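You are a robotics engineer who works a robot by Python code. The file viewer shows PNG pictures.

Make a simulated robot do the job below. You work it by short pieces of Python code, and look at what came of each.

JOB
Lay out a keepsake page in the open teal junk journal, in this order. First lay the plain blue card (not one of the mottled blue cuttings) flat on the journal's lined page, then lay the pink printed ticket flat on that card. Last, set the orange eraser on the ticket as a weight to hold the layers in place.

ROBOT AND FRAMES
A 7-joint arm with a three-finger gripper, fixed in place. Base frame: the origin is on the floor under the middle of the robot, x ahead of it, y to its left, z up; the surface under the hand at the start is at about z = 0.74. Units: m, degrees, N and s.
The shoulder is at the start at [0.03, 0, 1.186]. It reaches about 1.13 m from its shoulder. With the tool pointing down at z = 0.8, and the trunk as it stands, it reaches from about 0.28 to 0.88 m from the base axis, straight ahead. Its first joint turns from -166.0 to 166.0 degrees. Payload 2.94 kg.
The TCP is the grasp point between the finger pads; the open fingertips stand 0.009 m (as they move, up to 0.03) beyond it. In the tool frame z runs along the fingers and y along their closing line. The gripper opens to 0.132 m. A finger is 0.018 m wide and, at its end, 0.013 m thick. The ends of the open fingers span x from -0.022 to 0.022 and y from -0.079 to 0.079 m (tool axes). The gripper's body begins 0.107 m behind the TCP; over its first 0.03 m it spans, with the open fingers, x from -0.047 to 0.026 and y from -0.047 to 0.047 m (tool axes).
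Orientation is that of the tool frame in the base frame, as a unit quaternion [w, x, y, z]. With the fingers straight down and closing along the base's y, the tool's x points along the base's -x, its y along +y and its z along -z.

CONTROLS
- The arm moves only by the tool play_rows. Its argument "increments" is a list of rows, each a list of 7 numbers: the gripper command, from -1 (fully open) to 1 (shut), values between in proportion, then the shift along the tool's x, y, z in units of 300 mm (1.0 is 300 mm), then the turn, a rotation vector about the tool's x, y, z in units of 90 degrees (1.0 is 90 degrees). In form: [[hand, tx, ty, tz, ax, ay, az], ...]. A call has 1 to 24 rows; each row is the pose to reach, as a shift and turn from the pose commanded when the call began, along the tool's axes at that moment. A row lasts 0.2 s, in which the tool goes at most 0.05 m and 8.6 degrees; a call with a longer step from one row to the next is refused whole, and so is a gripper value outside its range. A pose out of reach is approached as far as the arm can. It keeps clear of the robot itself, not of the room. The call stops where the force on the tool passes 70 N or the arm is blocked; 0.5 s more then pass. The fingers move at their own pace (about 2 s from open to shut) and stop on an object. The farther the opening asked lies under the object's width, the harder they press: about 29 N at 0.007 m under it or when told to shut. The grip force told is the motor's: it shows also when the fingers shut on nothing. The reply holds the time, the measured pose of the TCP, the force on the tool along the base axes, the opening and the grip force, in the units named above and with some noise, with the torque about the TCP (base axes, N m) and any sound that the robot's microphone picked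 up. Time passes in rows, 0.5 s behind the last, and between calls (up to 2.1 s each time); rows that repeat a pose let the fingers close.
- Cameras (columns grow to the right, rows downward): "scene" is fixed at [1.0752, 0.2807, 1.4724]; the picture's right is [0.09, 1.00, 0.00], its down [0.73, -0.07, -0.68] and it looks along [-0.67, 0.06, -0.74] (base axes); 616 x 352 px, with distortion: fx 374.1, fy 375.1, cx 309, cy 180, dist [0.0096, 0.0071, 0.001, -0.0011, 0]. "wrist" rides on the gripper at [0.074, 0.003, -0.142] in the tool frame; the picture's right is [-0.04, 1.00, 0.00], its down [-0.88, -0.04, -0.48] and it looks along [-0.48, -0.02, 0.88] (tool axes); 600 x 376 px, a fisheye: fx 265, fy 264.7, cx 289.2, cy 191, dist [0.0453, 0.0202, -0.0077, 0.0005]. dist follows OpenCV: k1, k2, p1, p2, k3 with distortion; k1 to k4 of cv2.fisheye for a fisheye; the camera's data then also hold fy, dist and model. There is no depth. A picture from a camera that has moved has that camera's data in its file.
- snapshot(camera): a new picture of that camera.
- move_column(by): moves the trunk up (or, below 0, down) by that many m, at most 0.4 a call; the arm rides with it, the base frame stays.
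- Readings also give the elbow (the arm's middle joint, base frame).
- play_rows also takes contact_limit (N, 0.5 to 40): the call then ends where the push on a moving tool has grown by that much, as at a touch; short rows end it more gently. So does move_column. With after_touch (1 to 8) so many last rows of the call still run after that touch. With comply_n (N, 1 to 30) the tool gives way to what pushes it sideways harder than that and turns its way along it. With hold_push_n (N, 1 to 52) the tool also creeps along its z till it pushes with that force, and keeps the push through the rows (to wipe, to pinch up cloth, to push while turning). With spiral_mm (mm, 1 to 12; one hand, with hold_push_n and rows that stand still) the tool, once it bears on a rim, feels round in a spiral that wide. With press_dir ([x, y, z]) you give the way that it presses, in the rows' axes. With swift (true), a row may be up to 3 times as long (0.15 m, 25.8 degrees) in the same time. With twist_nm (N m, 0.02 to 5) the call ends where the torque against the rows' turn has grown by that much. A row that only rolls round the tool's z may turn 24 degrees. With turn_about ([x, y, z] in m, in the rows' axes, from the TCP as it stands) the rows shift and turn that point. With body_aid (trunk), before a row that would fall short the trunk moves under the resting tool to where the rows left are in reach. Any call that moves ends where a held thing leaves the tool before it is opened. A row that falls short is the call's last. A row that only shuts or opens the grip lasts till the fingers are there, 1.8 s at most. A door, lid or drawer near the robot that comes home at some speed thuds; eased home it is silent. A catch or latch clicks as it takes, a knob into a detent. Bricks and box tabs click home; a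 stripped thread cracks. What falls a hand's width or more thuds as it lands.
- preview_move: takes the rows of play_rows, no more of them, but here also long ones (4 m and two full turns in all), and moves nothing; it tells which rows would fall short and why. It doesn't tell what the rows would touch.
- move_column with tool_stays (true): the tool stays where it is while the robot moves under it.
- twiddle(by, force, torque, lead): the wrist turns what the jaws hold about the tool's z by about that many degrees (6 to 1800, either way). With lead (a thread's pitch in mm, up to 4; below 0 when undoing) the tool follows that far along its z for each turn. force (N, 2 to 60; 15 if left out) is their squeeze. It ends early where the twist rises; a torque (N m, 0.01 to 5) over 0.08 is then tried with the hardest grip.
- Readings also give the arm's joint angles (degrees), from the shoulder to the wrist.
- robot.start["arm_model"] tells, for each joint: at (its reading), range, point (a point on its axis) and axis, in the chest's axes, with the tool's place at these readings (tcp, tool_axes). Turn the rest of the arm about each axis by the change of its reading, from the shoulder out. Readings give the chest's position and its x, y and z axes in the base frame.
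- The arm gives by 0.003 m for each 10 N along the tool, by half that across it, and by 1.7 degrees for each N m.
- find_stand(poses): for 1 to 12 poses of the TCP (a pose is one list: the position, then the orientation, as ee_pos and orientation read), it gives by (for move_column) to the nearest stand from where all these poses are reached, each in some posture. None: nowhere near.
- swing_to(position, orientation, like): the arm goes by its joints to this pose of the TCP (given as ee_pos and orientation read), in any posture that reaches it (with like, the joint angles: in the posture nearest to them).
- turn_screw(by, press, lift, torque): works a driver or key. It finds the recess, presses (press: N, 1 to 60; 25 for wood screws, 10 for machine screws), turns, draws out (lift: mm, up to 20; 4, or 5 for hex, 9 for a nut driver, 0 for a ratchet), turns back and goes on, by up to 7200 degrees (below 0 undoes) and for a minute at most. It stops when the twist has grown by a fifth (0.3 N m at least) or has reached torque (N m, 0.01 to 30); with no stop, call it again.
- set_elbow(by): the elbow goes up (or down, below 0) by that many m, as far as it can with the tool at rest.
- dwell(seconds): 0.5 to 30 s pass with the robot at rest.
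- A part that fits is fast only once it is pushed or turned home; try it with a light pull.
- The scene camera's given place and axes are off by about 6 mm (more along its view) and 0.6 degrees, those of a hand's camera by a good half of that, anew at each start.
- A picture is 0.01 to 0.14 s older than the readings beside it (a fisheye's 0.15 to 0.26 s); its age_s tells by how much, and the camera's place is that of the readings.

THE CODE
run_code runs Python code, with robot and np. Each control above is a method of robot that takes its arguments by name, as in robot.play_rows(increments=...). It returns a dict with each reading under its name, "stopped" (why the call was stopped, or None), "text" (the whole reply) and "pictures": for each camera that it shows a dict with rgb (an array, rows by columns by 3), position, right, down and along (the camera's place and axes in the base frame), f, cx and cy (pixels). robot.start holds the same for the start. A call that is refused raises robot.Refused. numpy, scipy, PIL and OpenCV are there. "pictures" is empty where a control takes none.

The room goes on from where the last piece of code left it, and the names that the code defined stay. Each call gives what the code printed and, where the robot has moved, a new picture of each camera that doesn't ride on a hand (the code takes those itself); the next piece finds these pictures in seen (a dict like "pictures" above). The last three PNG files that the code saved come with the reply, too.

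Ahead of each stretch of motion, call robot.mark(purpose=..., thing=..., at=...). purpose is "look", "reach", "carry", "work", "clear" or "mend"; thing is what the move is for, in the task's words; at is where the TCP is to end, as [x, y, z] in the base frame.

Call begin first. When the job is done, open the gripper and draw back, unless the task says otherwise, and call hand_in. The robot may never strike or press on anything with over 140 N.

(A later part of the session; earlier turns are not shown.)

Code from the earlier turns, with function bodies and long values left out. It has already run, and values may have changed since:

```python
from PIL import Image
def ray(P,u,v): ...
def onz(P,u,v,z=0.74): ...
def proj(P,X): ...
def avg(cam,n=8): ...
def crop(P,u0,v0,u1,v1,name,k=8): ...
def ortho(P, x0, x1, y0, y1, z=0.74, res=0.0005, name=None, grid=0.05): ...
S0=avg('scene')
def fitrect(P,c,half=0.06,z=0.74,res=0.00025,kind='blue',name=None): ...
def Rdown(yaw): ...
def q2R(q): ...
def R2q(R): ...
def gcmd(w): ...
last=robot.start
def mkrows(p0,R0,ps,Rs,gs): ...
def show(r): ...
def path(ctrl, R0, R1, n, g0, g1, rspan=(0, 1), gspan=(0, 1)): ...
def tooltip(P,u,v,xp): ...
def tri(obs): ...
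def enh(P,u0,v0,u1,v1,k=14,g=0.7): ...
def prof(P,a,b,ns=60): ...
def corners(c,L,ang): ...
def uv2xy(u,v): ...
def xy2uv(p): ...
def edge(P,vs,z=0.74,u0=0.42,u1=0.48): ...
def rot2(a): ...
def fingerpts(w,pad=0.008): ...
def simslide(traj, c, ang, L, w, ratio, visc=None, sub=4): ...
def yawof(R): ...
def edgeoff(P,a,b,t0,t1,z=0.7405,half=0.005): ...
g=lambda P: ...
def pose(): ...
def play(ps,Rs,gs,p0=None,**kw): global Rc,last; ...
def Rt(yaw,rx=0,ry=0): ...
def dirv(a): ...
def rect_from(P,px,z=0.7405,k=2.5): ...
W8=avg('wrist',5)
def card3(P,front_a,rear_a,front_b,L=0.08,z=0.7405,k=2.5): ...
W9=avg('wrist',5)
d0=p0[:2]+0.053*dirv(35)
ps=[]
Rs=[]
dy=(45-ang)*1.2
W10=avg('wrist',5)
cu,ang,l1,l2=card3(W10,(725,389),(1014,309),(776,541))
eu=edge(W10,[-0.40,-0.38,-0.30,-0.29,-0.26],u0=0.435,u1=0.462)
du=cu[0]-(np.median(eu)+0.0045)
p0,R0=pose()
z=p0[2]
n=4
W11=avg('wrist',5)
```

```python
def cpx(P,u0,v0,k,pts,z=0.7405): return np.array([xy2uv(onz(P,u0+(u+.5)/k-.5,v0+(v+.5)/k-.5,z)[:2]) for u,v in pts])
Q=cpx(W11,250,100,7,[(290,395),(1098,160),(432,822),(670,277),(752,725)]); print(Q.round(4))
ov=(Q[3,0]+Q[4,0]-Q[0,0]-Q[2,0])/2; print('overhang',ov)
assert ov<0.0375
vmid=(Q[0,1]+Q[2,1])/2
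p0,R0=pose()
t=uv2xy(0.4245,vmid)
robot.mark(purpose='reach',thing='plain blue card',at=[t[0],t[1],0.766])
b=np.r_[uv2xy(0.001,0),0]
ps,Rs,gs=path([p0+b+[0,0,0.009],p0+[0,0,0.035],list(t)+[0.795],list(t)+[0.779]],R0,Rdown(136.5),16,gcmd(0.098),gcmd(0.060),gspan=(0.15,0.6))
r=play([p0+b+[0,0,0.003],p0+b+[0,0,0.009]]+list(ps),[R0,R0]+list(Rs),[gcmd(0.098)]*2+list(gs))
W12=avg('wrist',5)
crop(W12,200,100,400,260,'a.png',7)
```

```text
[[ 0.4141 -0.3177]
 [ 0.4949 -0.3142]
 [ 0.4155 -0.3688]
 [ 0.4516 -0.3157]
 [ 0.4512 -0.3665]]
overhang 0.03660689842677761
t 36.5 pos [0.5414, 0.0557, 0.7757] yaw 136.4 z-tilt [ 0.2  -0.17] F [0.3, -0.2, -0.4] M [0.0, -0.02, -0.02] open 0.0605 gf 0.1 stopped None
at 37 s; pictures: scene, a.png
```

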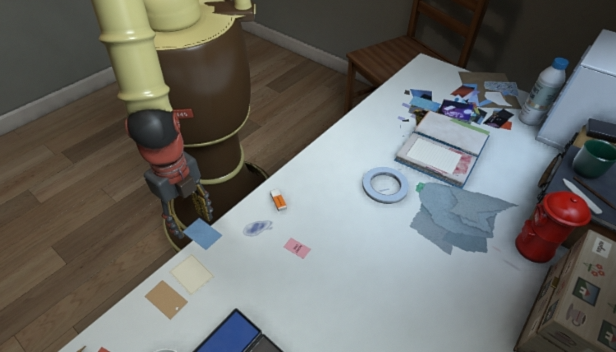

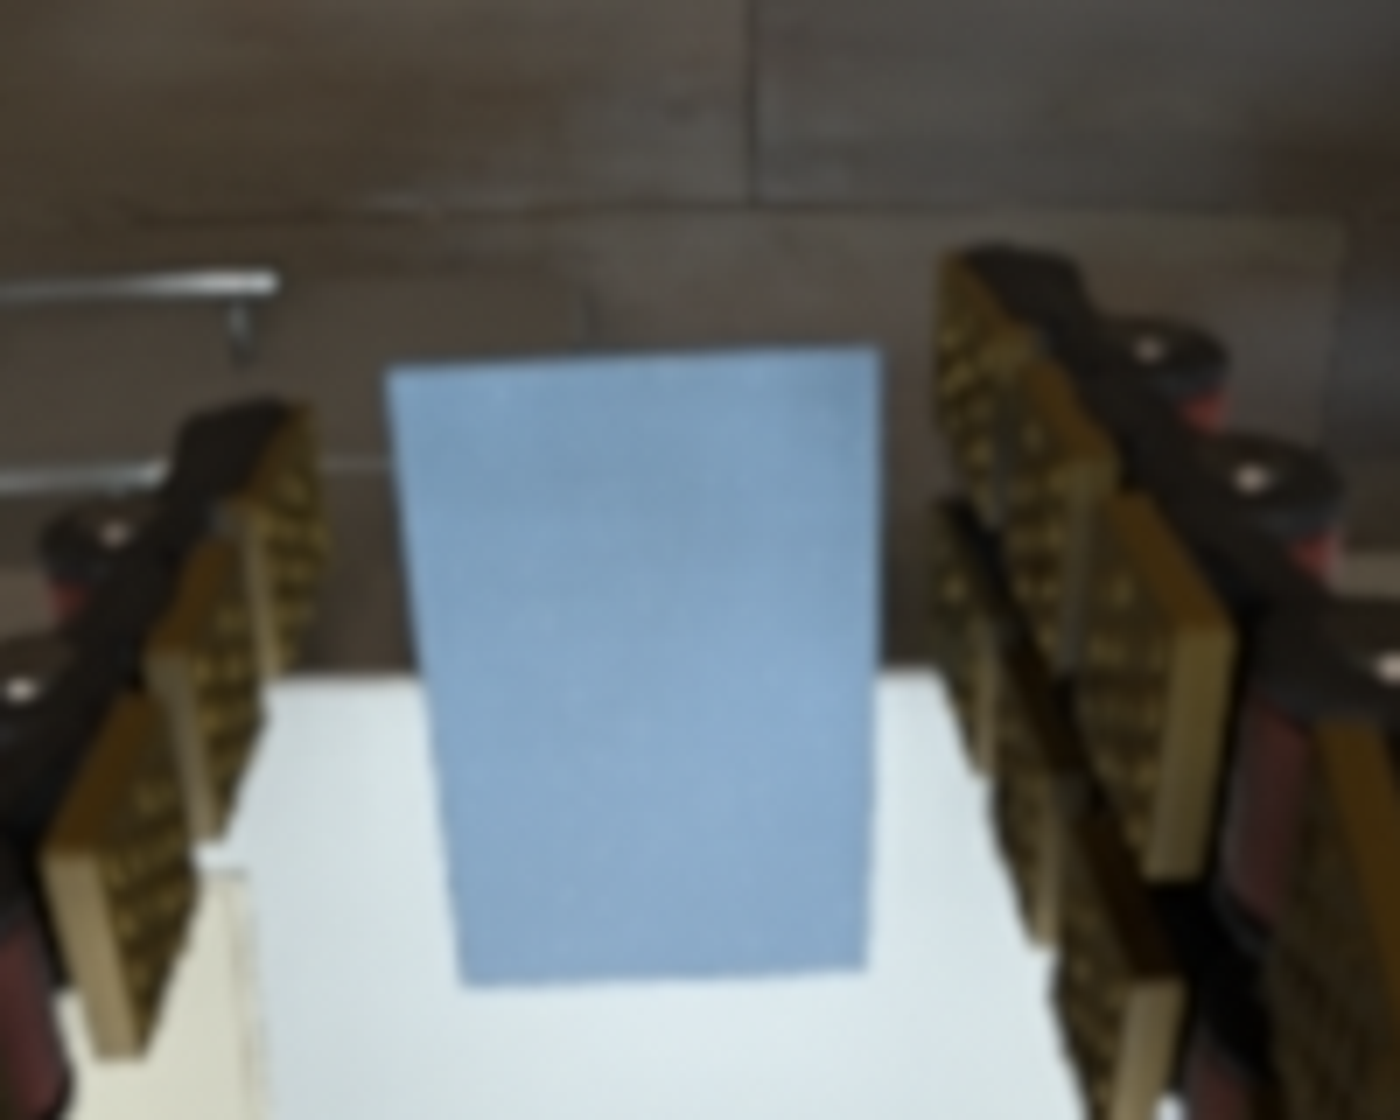

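```python
def toolpts(P,u0,v0,k,pts,zt):
    p0=np.array(last['ee_pos']);R0=q2R(last['orientation']); o=R0.inv().apply(P['position']-p0); out=[]
    for u,v in pts:
        d=R0.inv().apply(ray(P,u0+(u+.5)/k-.5,v0+(v+.5)/k-.5)); out.append(o+d*(zt-o[2])/d[2])
    return (np.array(out)[:,:2]*1000).round(1)
print('tips',toolpts(W12,200,100,7,[(942,255),(928,650),(316,405),(330,555)],0.029))
for zt in (0.035,0.037,0.039):
    print(zt,'card',toolpts(W12,200,100,7,[(385,373),(879,346),(866,969),(463,987)],zt).tolist(),'edge',toolpts(W12,200,100,7,[(425,682),(876,672)],zt+0.0005).tolist())
print(cpx(W12,200,100,7,[(385,373),(879,346),(866,969),(463,987),(425,682),(876,672)]).round(4), xy2uv(last['ee_pos']))
Image.fromarray(enh(W12,305,125,365,215,11,0.6)).save('a.png')
```

```text
tips [[ 20.3  32. ]
 [-23.6  31.7]
 [  7.4 -30.5]
 [ -9.4 -31. ]]
0.035 card [[8.3, -24.1], [8.9, 26.6], [-71.8, 26.7], [-72.2, -23.2]] edge [[-28.7, -23.5], [-29.8, 27.0]]
0.037 card [[7.5, -24.4], [8.2, 26.9], [-73.4, 27.0], [-73.8, -23.5]] edge [[-29.9, -23.8], [-30.9, 27.2]]
0.039 card [[6.8, -24.7], [7.5, 27.2], [-75.0, 27.3], [-75.4, -23.7]] edge [[-31.0, -24.1], [-32.1, 27.5]]
[[ 0.4147 -0.368 ]
 [ 0.4127 -0.3172]
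 [ 0.4934 -0.3151]
 [ 0.4952 -0.365 ]
 [ 0.4514 -0.3663]
 [ 0.4511 -0.316 ]] [ 0.42221346 -0.34344176]
at 37 s; pictures: a.png
```

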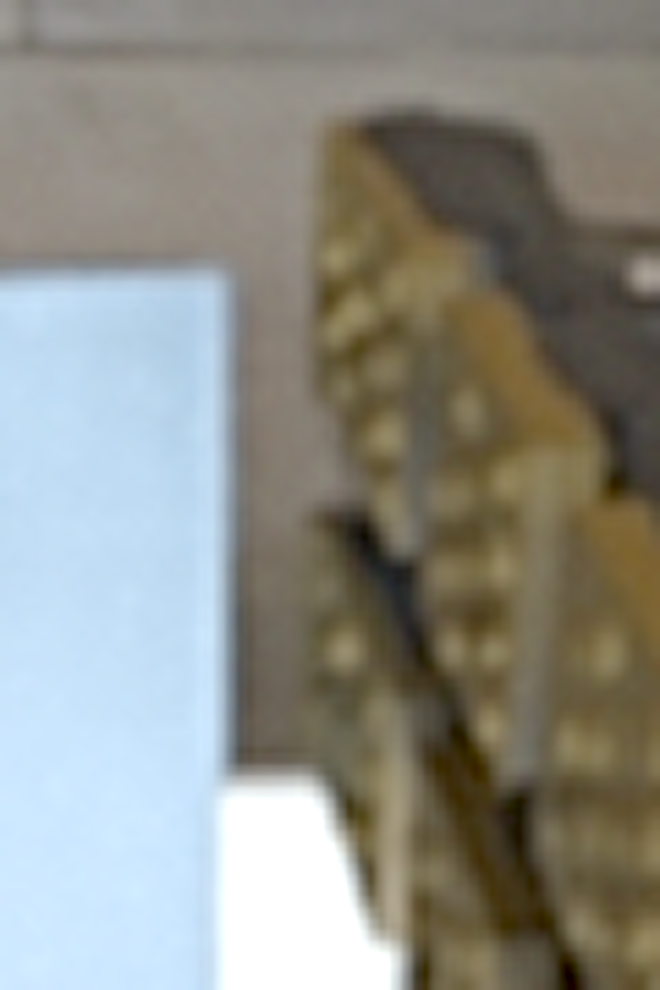

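```python
p0,R0=pose()
sh=R0.apply([-0.0035,0.0008,0])
robot.mark(purpose='reach',thing='plain blue card',at=list(p0+sh-[0,0,0.0098]))
r=play([p0+sh*0.7-[0,0,0.002],p0+sh-[0,0,0.005],p0+sh-[0,0,0.0078],p0+sh-[0,0,0.0098]],[R0]*4,[gcmd(0.060)]*4,contact_limit=2.5)
if not r['stopped']:
    p0,R0=pose()
    r=play([p0]*4,[R0]*4,[gcmd(w) for w in (0.055,0.051,0.046,0.046)]); print(r['text'])
W13=avg('wrist',5)
crop(W13,200,100,400,260,'a.png',7)
```

```text
t 37.7 pos [0.5436, 0.0598, 0.7666] yaw 136.3 z-tilt [ 0.15 -0.06] F [-0.8, -0.5, 0.4] M [-0.02, 0.02, 0.01] open 0.0605 gf 0.2 stopped None
t 40.6 pos [0.5441, 0.0603, 0.7671] yaw 136.4 z-tilt [ 0.26 -0.02] F [-0.3, -0.2, 1.9] M [0.0, -0.01, 0.0] open 0.0501 gf 13.2 stopped None
time: 40.6
ee_pos: [0.5441, 0.0603, 0.7671]
orientation: [0.002, -0.394, 0.919, -0.001]
wrist_force: [-0.3, -0.2, 1.9]
mean force: [-0.15, -0.1, 0.31]
moment: [0.0, -0.01, 0.0]
opening: 0.0501
finger_force: 13.2
joint angles: [-6.6, 30.3, 40.2, 90.5, 0.1, 18.4, -39.8]
elbow: [0.366, 0.0391, 1.4133]
joints allow a turn about the tool's z of: [210.0, -130.0]
trunk travel left (down, up): [-0.25, 0.29]
chest position: [0.0053, 0.0021, 1.1859]
chest axes: [[1.0, 0.0, -0.0048], [0.0, 1.0, -0.0014], [0.0048, 0.0014, 1.0]]
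at 41 s; pictures: scene, a.png
```

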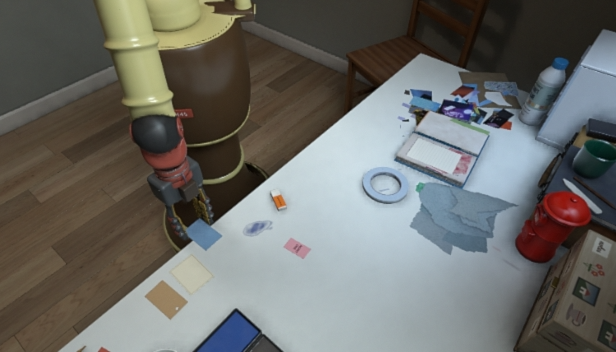

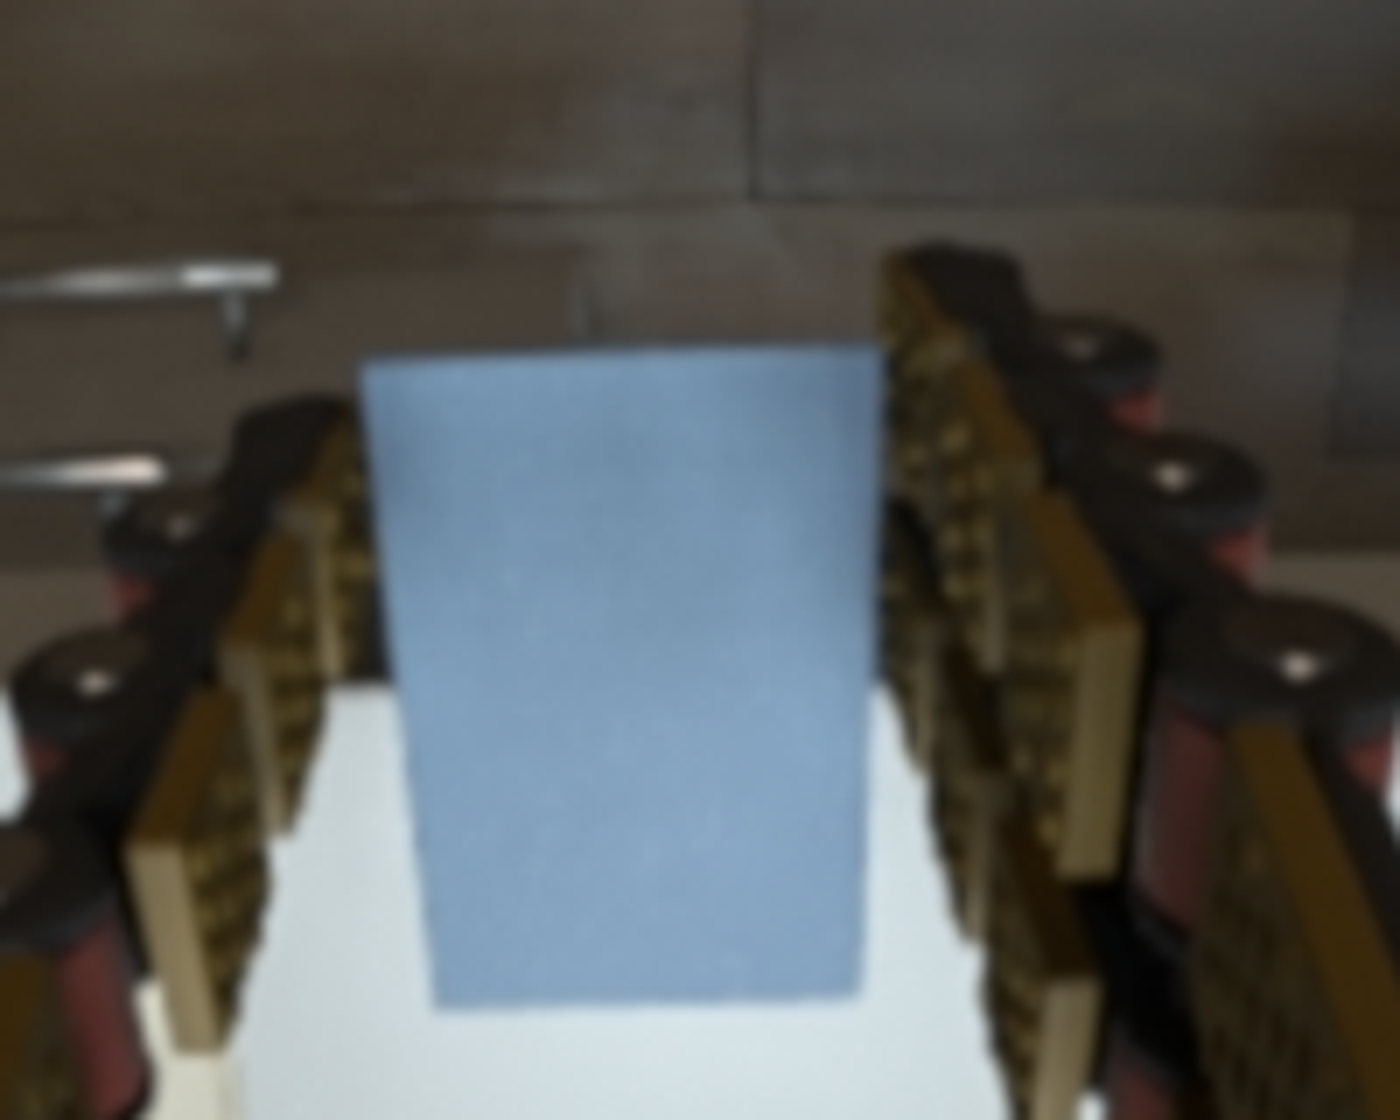

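```python
p0,R0=pose()
robot.mark(purpose='carry',thing='plain blue card',at=[0.353,0.673,0.788])
ps=[p0+[0,0,0.003],p0+[0,0,0.010],p0+[0.002,0.003,0.021],p0+[0.004,0.012,0.033],p0+[0.004,0.026,0.042],p0+[0.003,0.04,0.047]]
r=play(ps,[R0]*len(ps),[gcmd(0.046)]*len(ps))
W14=avg('wrist',5)
crop(W14,200,100,400,260,'a.png',7)
```

```text
t 42.4 pos [0.5462, 0.0995, 0.8124] yaw 136.4 z-tilt [ 0.3  -0.12] F [-0.7, -0.2, 0.4] M [0.0, 0.0, 0.04] open 0.0461 gf 0.0 stopped None
at 42 s; pictures: scene, a.png
```

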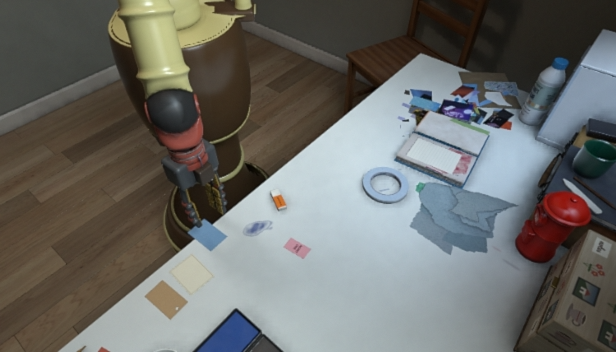

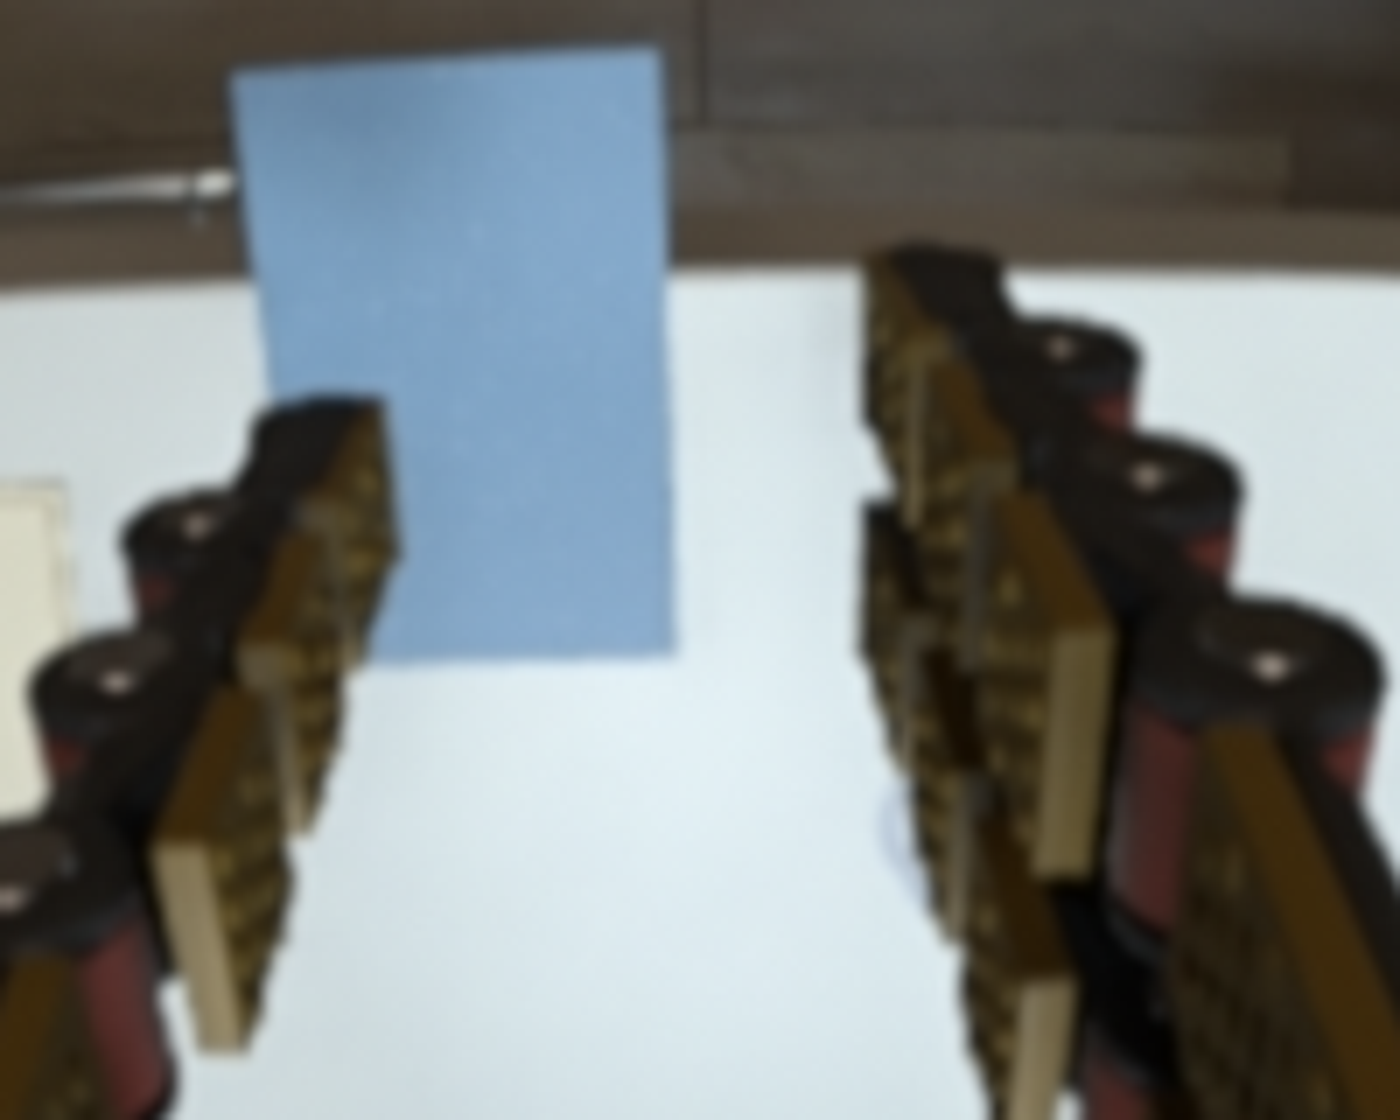

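```python
print(r['text'])
print(cpx(W14,200,100,7,[(230,73),(661,45),(678,657),(370,665),(252,286),(670,272)]).round(4))
print(cpx(W13,200,100,7,[(359,363),(881,345),(860,997),(434,1011),(398,690),(874,686)]).round(4))
S14=avg('scene',5)
Image.fromarray(np.hstack([enh(W13,225,140,275,200,14,0.55),enh(W13,310,125,360,185,14,0.55)])).save('a.png')
Image.fromarray(np.hstack([enh(W14,225,140,275,200,14,0.55),enh(W14,310,125,360,185,14,0.55)])).save('b.png')
crop(S14,165,170,245,265,'c.png',11)
```

```text
time: 42.4
ee_pos: [0.5462, 0.0995, 0.8124]
orientation: [0.002, -0.394, 0.919, -0.002]
wrist_force: [-0.7, -0.2, 0.4]
moment: [0.0, 0.0, 0.04]
opening: 0.0461
finger_force: 0.0
joint angles: [-10.8, 25.9, 38.2, 92.4, -0.3, 22.8, -35.2]
elbow: [0.3394, 0.0593, 1.4467]
joints allow a turn about the tool's z of: [200.0, -130.0]
trunk travel left (down, up): [-0.25, 0.29]
chest position: [0.0056, 0.0024, 1.1858]
chest axes: [[1.0, -0.0001, -0.005], [0.0, 1.0, -0.0017], [0.005, 0.0017, 1.0]]
[[ 0.4228 -0.3635]
 [ 0.4214 -0.3126]
 [ 0.5027 -0.3115]
 [ 0.5032 -0.353 ]
 [ 0.4495 -0.3633]
 [ 0.4493 -0.312 ]]
[[ 0.4132 -0.368 ]
 [ 0.4125 -0.3175]
 [ 0.4929 -0.3164]
 [ 0.494  -0.3667]
 [ 0.4499 -0.3671]
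 [ 0.4505 -0.3168]]
at 42 s; pictures: a.png, b.png, c.png
```

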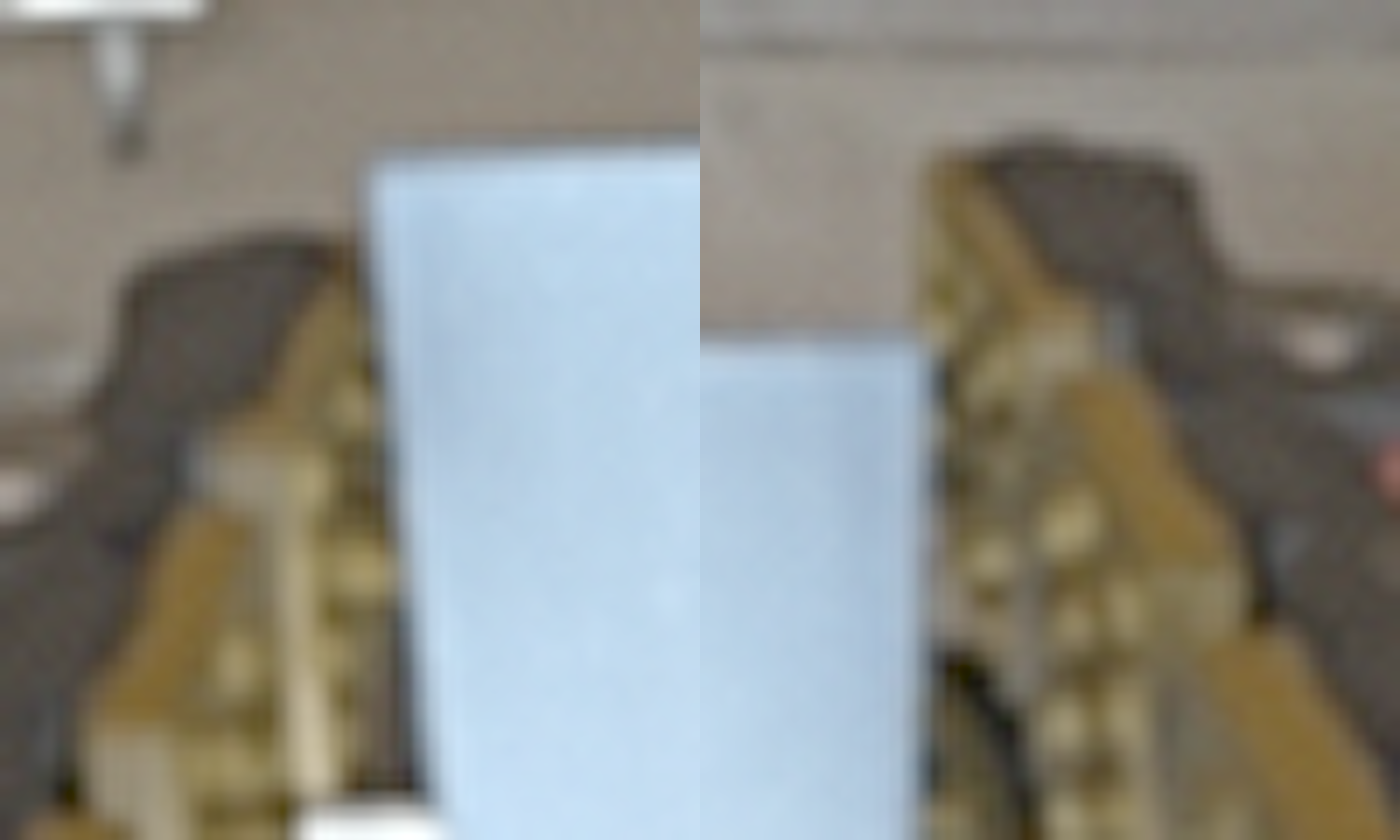

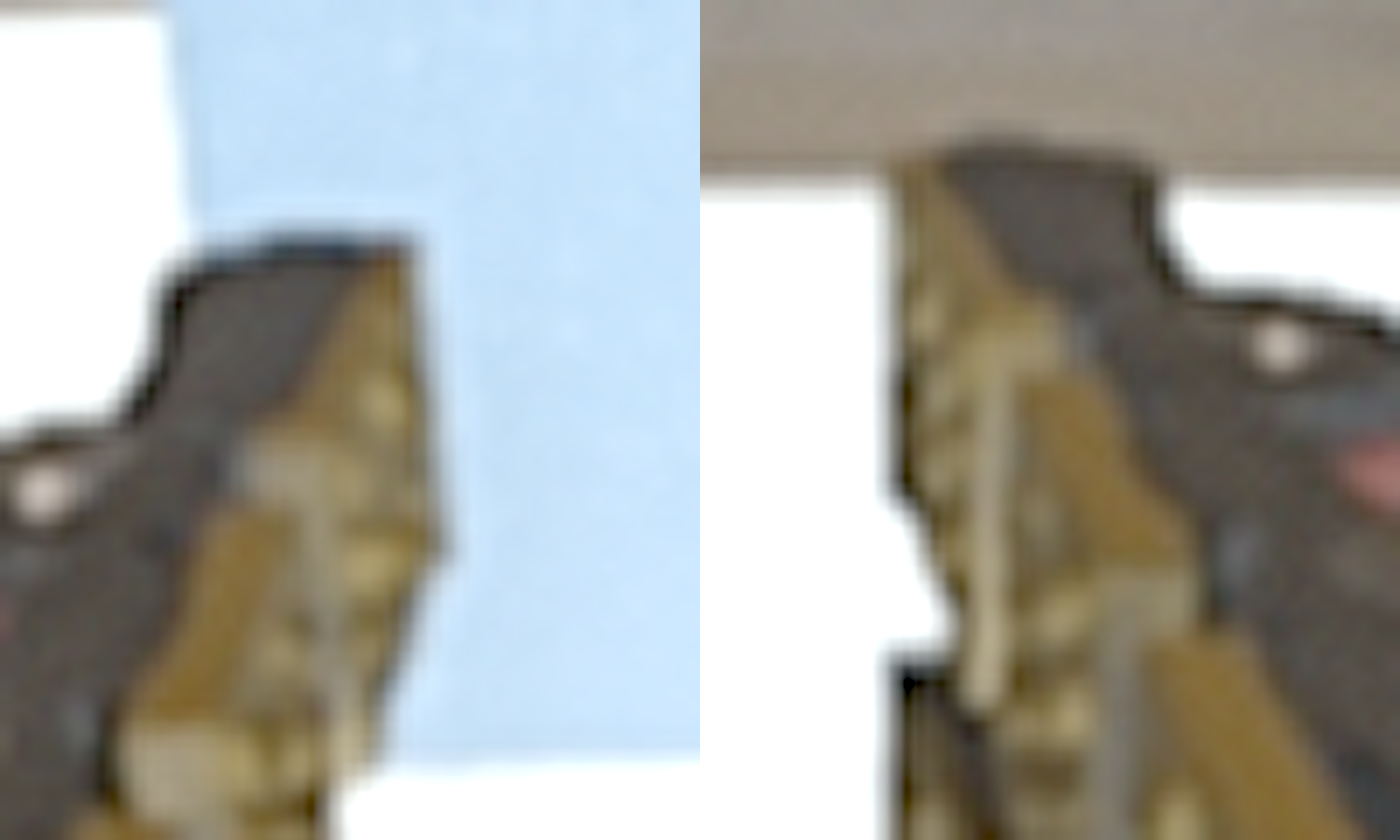

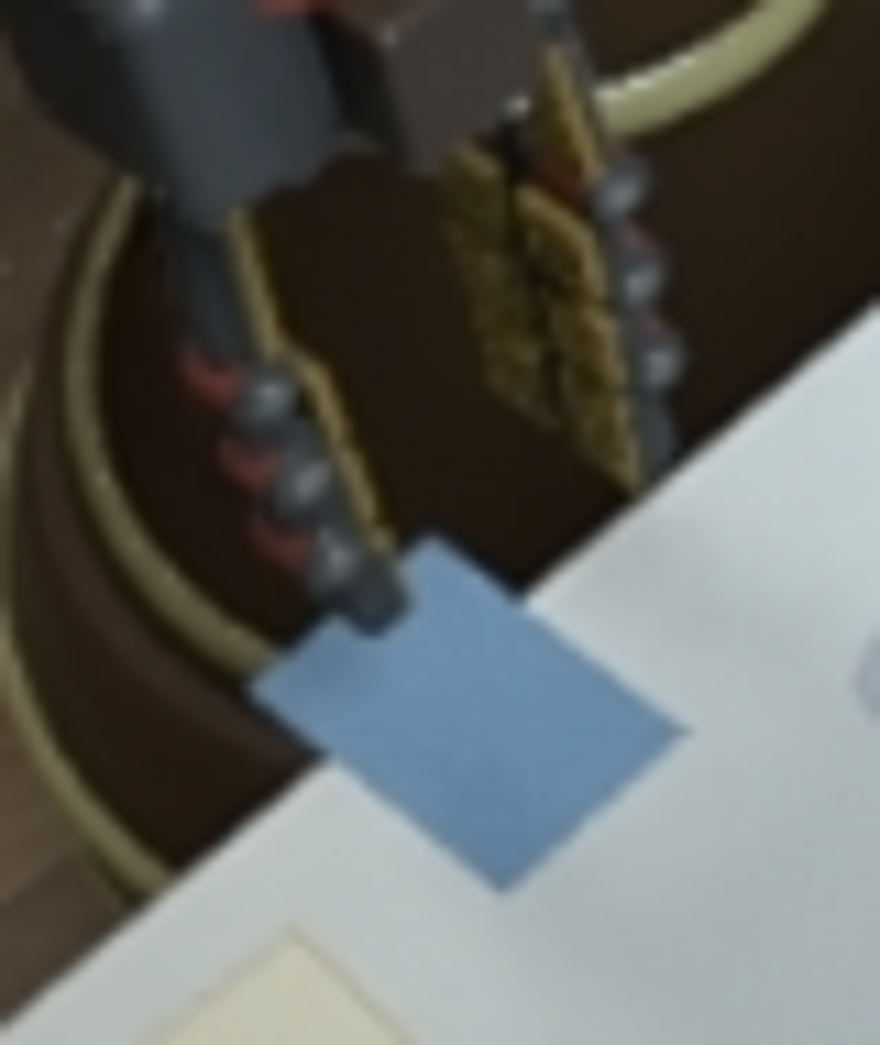

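```python
p0,R0=pose()
t=uv2xy(0.4255,-0.3385)
robot.mark(purpose='mend',thing='plain blue card',at=[t[0],t[1],0.761])
ps,Rs,gs=path([p0,list(t)+[0.808],list(t)+[0.778]],R0,Rdown(135.9),6,gcmd(0.060),gcmd(0.060))
r=play(ps,Rs,gs)
W15=avg('wrist',5)
crop(W15,200,100,400,260,'a.png',7)
```

```text
t 44.0 pos [0.5406, 0.0619, 0.7788] yaw 135.8 z-tilt [ 0.24 -0.27] F [0.6, -0.7, -0.6] M [0.01, -0.02, 0.0] open 0.0598 gf 0.1 stopped None
at 44 s; pictures: scene, a.png
```

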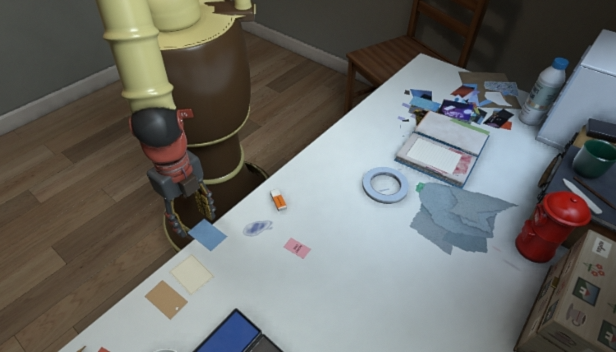

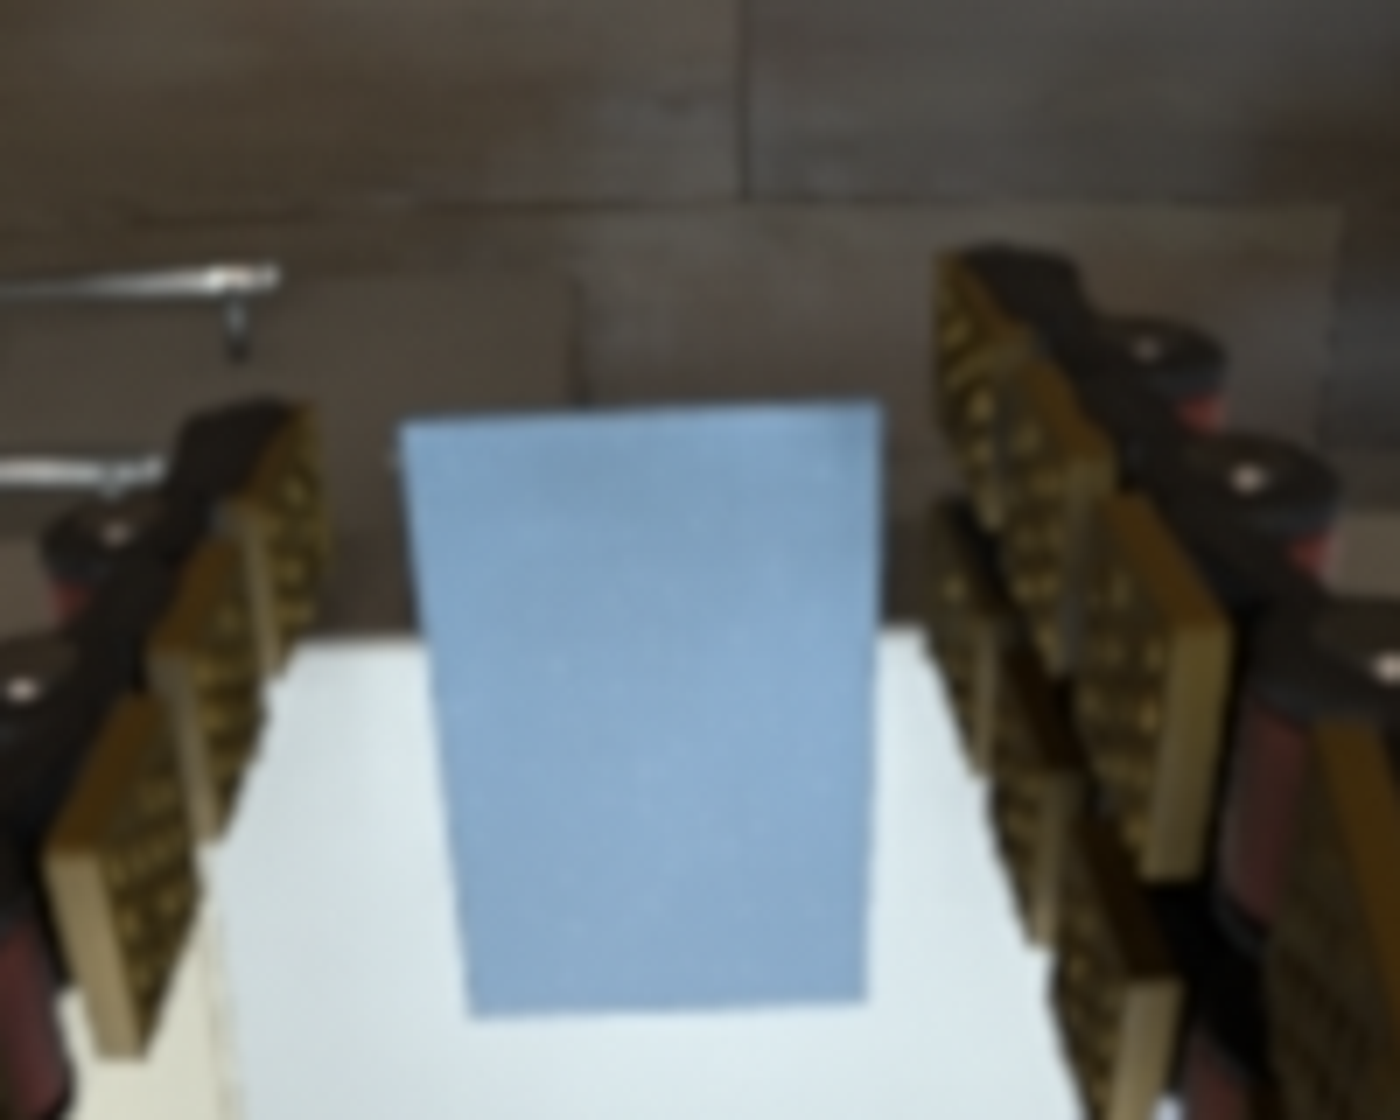

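```python
T=toolpts(W15,200,100,7,[(400,426),(880,400),(867,1001),(470,1020),(428,643),(880,632)],0.0385); print(T.tolist())
ex=T[5,0]+1.6; ym=T[:2,1].mean()-0.6
sh=[(ex+24.2)/1000,ym/1000,0]; print(sh)
p0,R0=pose(); sh=R0.apply(sh)
robot.mark(purpose='reach',thing='plain blue card',at=list(p0+sh-[0,0,0.0185]))
r=play([p0+sh-[0,0,d] for d in (0.004,0.009,0.014,0.0185)],[R0]*4,[gcmd(0.060)]*4,contact_limit=2.5)
if not r['stopped']:
    p0,R0=pose()
    r=play([p0]*4,[R0]*4,[gcmd(w) for w in (0.055,0.051,0.0475,0.0475)]); print(r['text'])
W16=avg('wrist',5)
crop(W16,200,100,400,260,'a.png',7)
if not r['stopped'] and r['finger_force']>3:
    p0,R0=pose()
    robot.mark(purpose='carry',thing='plain blue card',at=[0.353,0.673,0.788])
    r=play([p0+[0,0,d] for d in (0.003,0.008,0.013)],[R0]*3,[gcmd(0.0475)]*3)
    W17=avg('wrist',5)
    crop(W17,200,100,400,260,'b.png',7)
```

```text
[[2.8, -23.6], [3.6, 26.9], [-77.1, 27.2], [-77.8, -23.1], [-23.3, -23.0], [-24.1, 27.4]]
[np.float64(0.0016999999999999993), np.float64(0.0010499999999999984), 0]
t 45.2 pos [0.5384, 0.0611, 0.7596] yaw 135.8 z-tilt [ 0.24 -0.27] F [-0.1, 0.2, 1.0] M [0.03, 0.02, 0.01] open 0.0598 gf 0.1 stopped None
t 47.4 pos [0.5387, 0.0609, 0.7593] yaw 135.8 z-tilt [0.36 0.03] F [-0.3, -0.7, 0.2] M [0.02, -0.04, 0.02] open 0.0498 gf 6.8 stopped None
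time: 47.4
ee_pos: [0.5387, 0.0609, 0.7593]
orientation: [0.003, -0.389, 0.921, -0.001]
wrist_force: [-0.3, -0.7, 0.2]
mean force: [0.13, 0.06, 0.05]
moment: [0.02, -0.04, 0.02]
opening: 0.0498
finger_force: 6.8
joint angles: [-6.8, 30.5, 40.9, 90.7, 0.0, 17.4, -39.0]
elbow: [0.3627, 0.0387, 1.4078]
joints allow a turn about the tool's z of: [210.0, -130.0]
trunk travel left (down, up): [-0.25, 0.29]
chest position: [0.006, 0.0015, 1.1854]
chest axes: [[1.0, 0.0, -0.005], [0.0, 1.0, -0.0015], [0.005, 0.0015, 1.0]]
t 48.3 pos [0.5384, 0.0605, 0.7738] yaw 135.8 z-tilt [0.47 0.07] F [0.1, -0.6, -0.1] M [0.02, -0.01, 0.02] open 0.0498 gf 6.1 stopped None
at 48 s; pictures: scene, a.png, b.png
```

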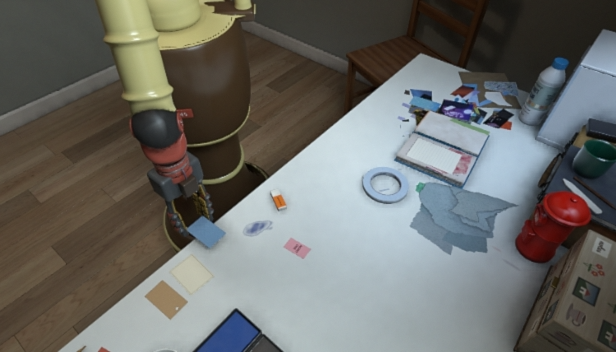

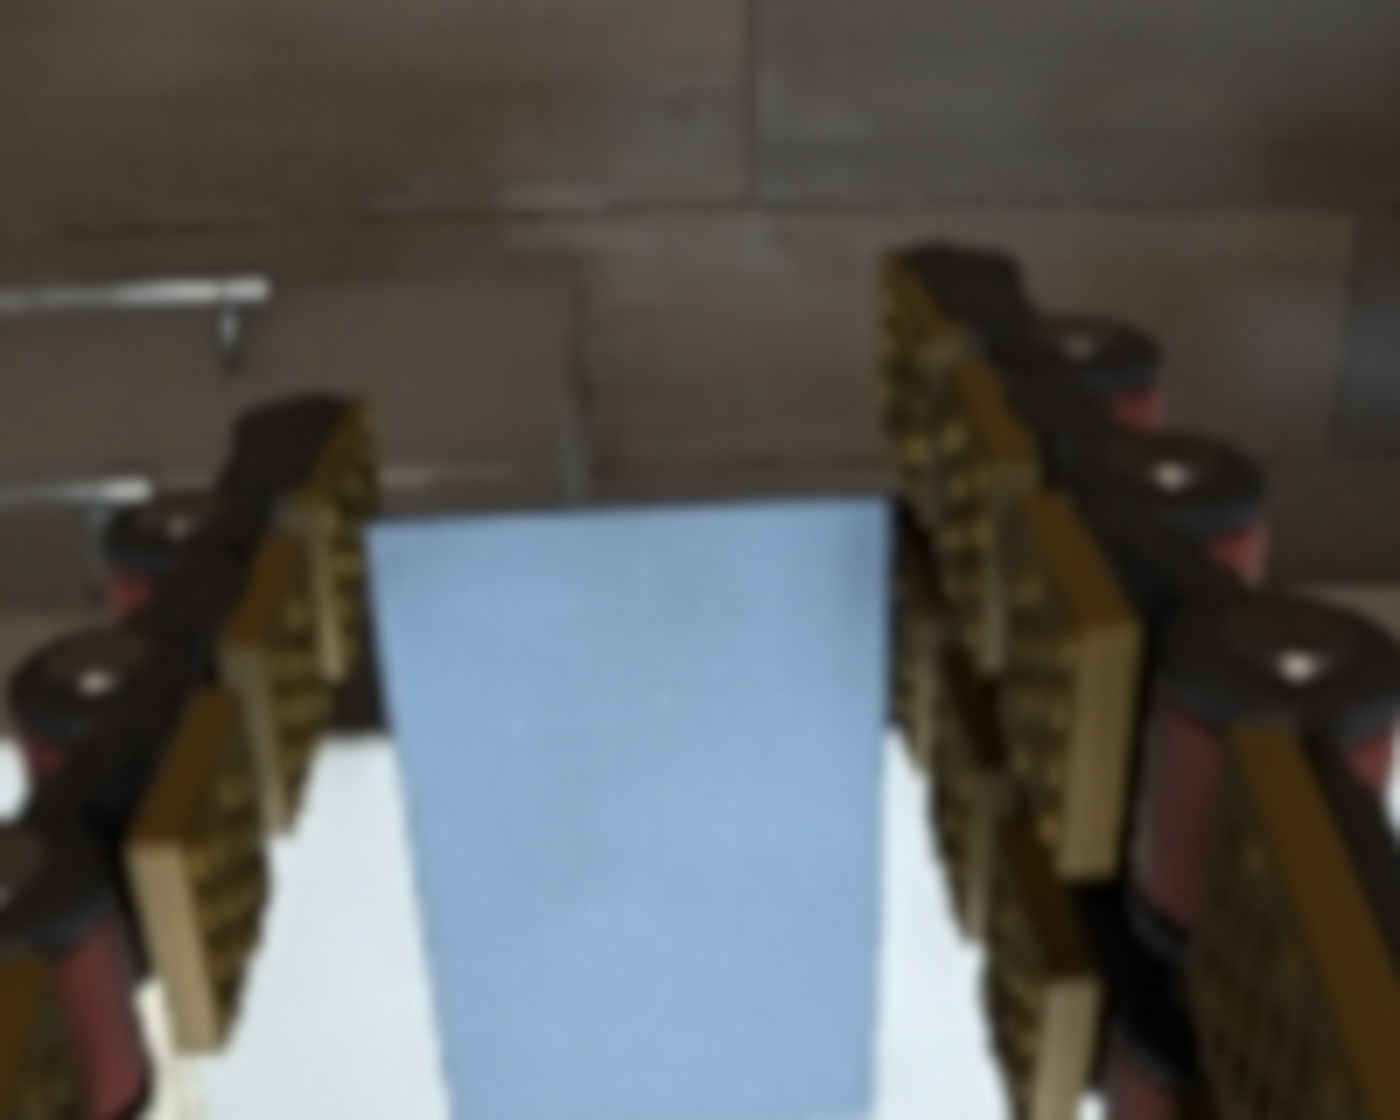

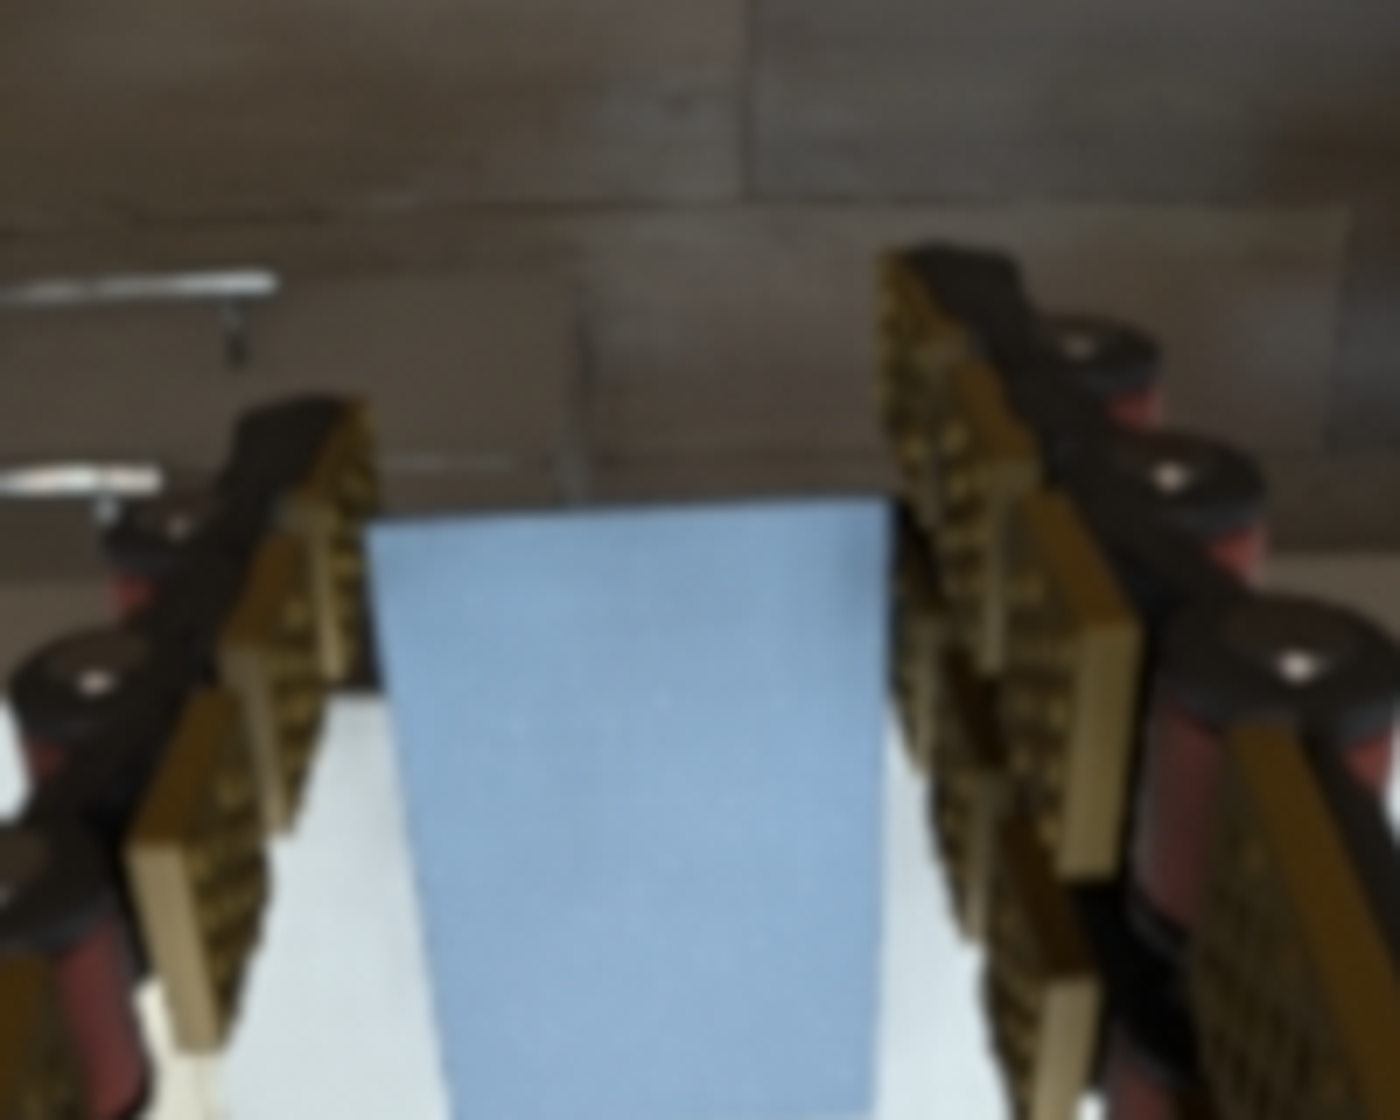

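```python
p0,R0=pose()
robot.mark(purpose='carry',thing='plain blue card',at=[0.3457,0.6642,0.788])
ps,Rs,gs=path([p0,p0+[0.01,0.05,0.06],[0.45,0.42,0.86],[0.36,0.63,0.86],[0.3457,0.6642,0.83]],R0,Rdown(141),23,gcmd(0.0475),gcmd(0.0475))
r=play(ps,Rs,gs)
W18=avg('wrist',6)
Image.fromarray(W18['rgb']).resize((1500,940),Image.LANCZOS).save('w.png')
```

```text
t 53.4 pos [0.3477, 0.6668, 0.8298] yaw 140.9 z-tilt [0.21 0.1 ] F [0.7, 0.5, -1.5] M [0.0, 0.0, 0.0] open 0.0498 gf 6.6 stopped None
at 53 s; pictures: scene, w.png
```

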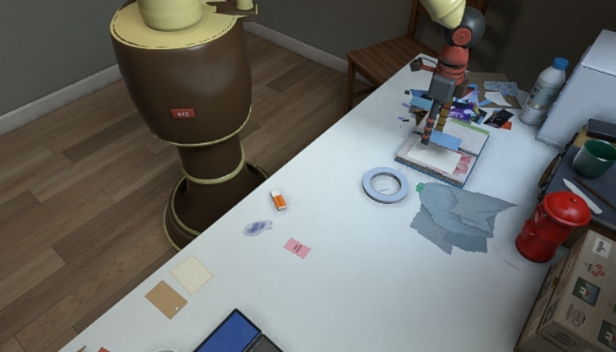

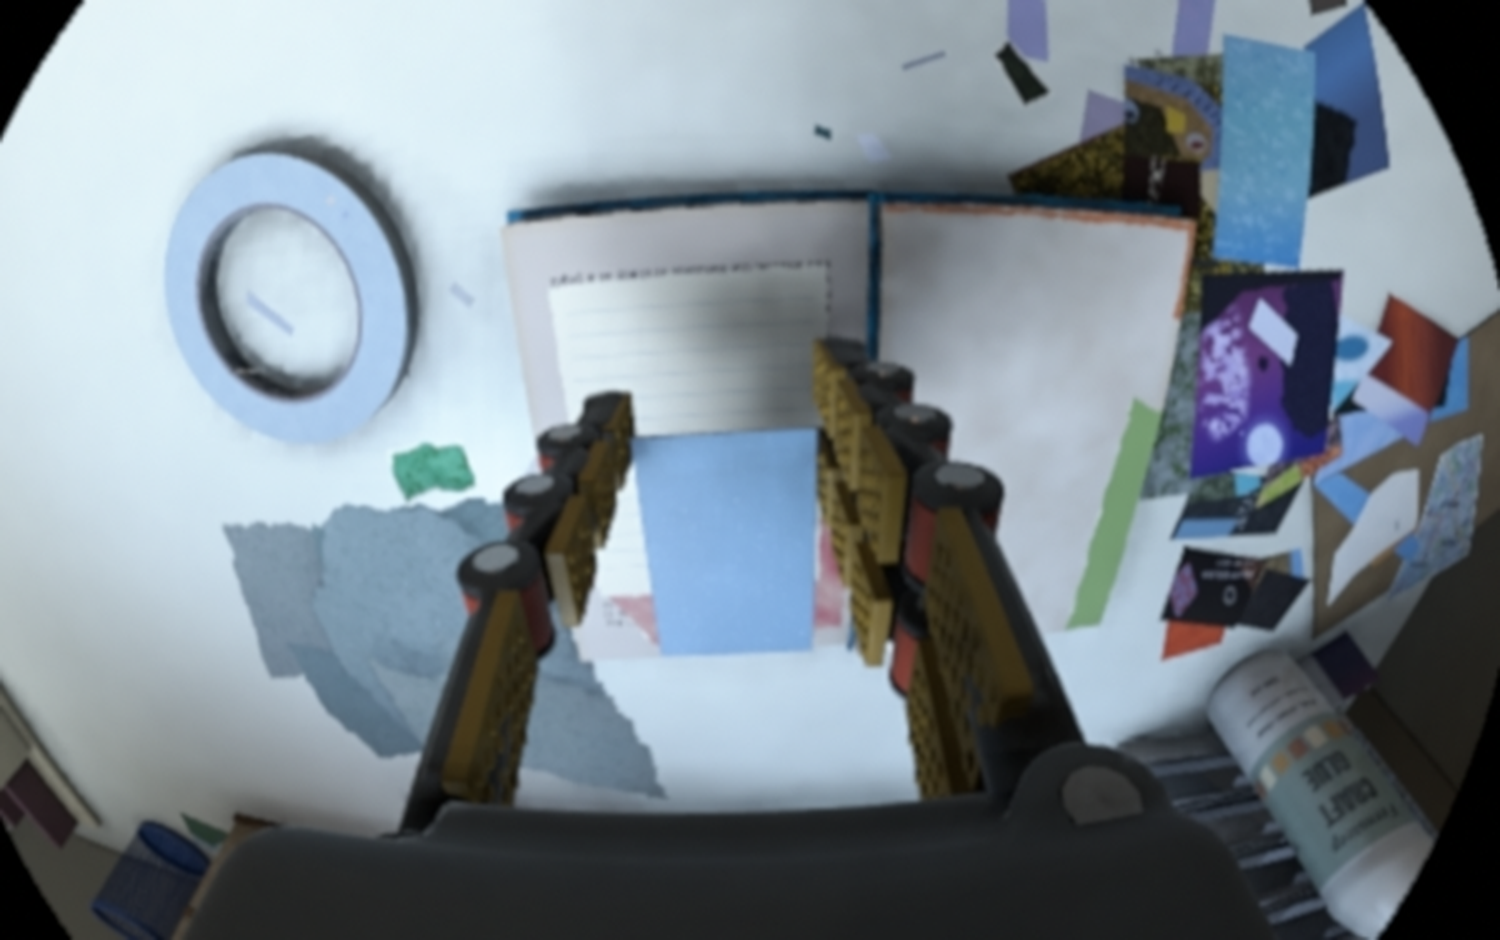

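```python
ortho(W18,0.22,0.52,0.53,0.86,z=0.758,res=0.0003,name='a.png',grid=0.02)
ortho(S0,0.22,0.52,0.53,0.86,z=0.758,res=0.0003,name='b.png',grid=0.02)
f=lambda u,v:((u+.5)/2.5-.5,(v+.5)/2.5-.5)
g_=lambda u,v:(380+(u+.5)/10-.5,90+(v+.5)/10-.5)
for nm,a,b in (('lined corner near-left',(548,290),(268,655)),('lined corner spine',(826,266),(388,478)),('page corner',(502,228),(165,645)),('cover corner',(508,213),(140,703)),('green',(432,470),(400,968)),('fleck',(823,131),(232,460)),('left page corner',(1195,222),(500,208))):
    print(nm,tri([(W18,*f(*a)),(S0,*g_(*b))]))
print(toolpts(W18,0,0,2.5,[(634,437),(817,429),(812,651),(661,655)],0.0195))
```

```text
lined corner near-left (array([0.3691, 0.6078, 0.772 ]), [array([1.3, 2.8]), array([-0.9, -0.1])])
lined corner spine (array([0.301 , 0.6605, 0.7712]), [array([1.7, 3.7]), array([-1.2,  0. ])])
page corner (array([0.3642, 0.5825, 0.7731]), [array([0.3, 0.6]), array([-0.2, -0.1])])
cover corner (array([0.3657, 0.5782, 0.7533]), [array([0.5, 1. ]), array([-0.4, -0.1])])
green (array([0.4649, 0.6212, 0.7507]), [array([0.9, 1.6]), array([-0.8, -0. ])])
fleck (array([0.2738, 0.6276, 0.7576]), [array([0.4, 1.1]), array([-0.3, -0.1])])
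left page corner (array([0.1903, 0.7258, 0.776 ]), [array([2.8, 4.4]), array([-1.4,  0.5])])
[[  0.6 -25.8]
 [  0.7  23.5]
 [-79.7  24.1]
 [-79.1 -26.2]]
at 53 s; pictures: a.png, b.png
```

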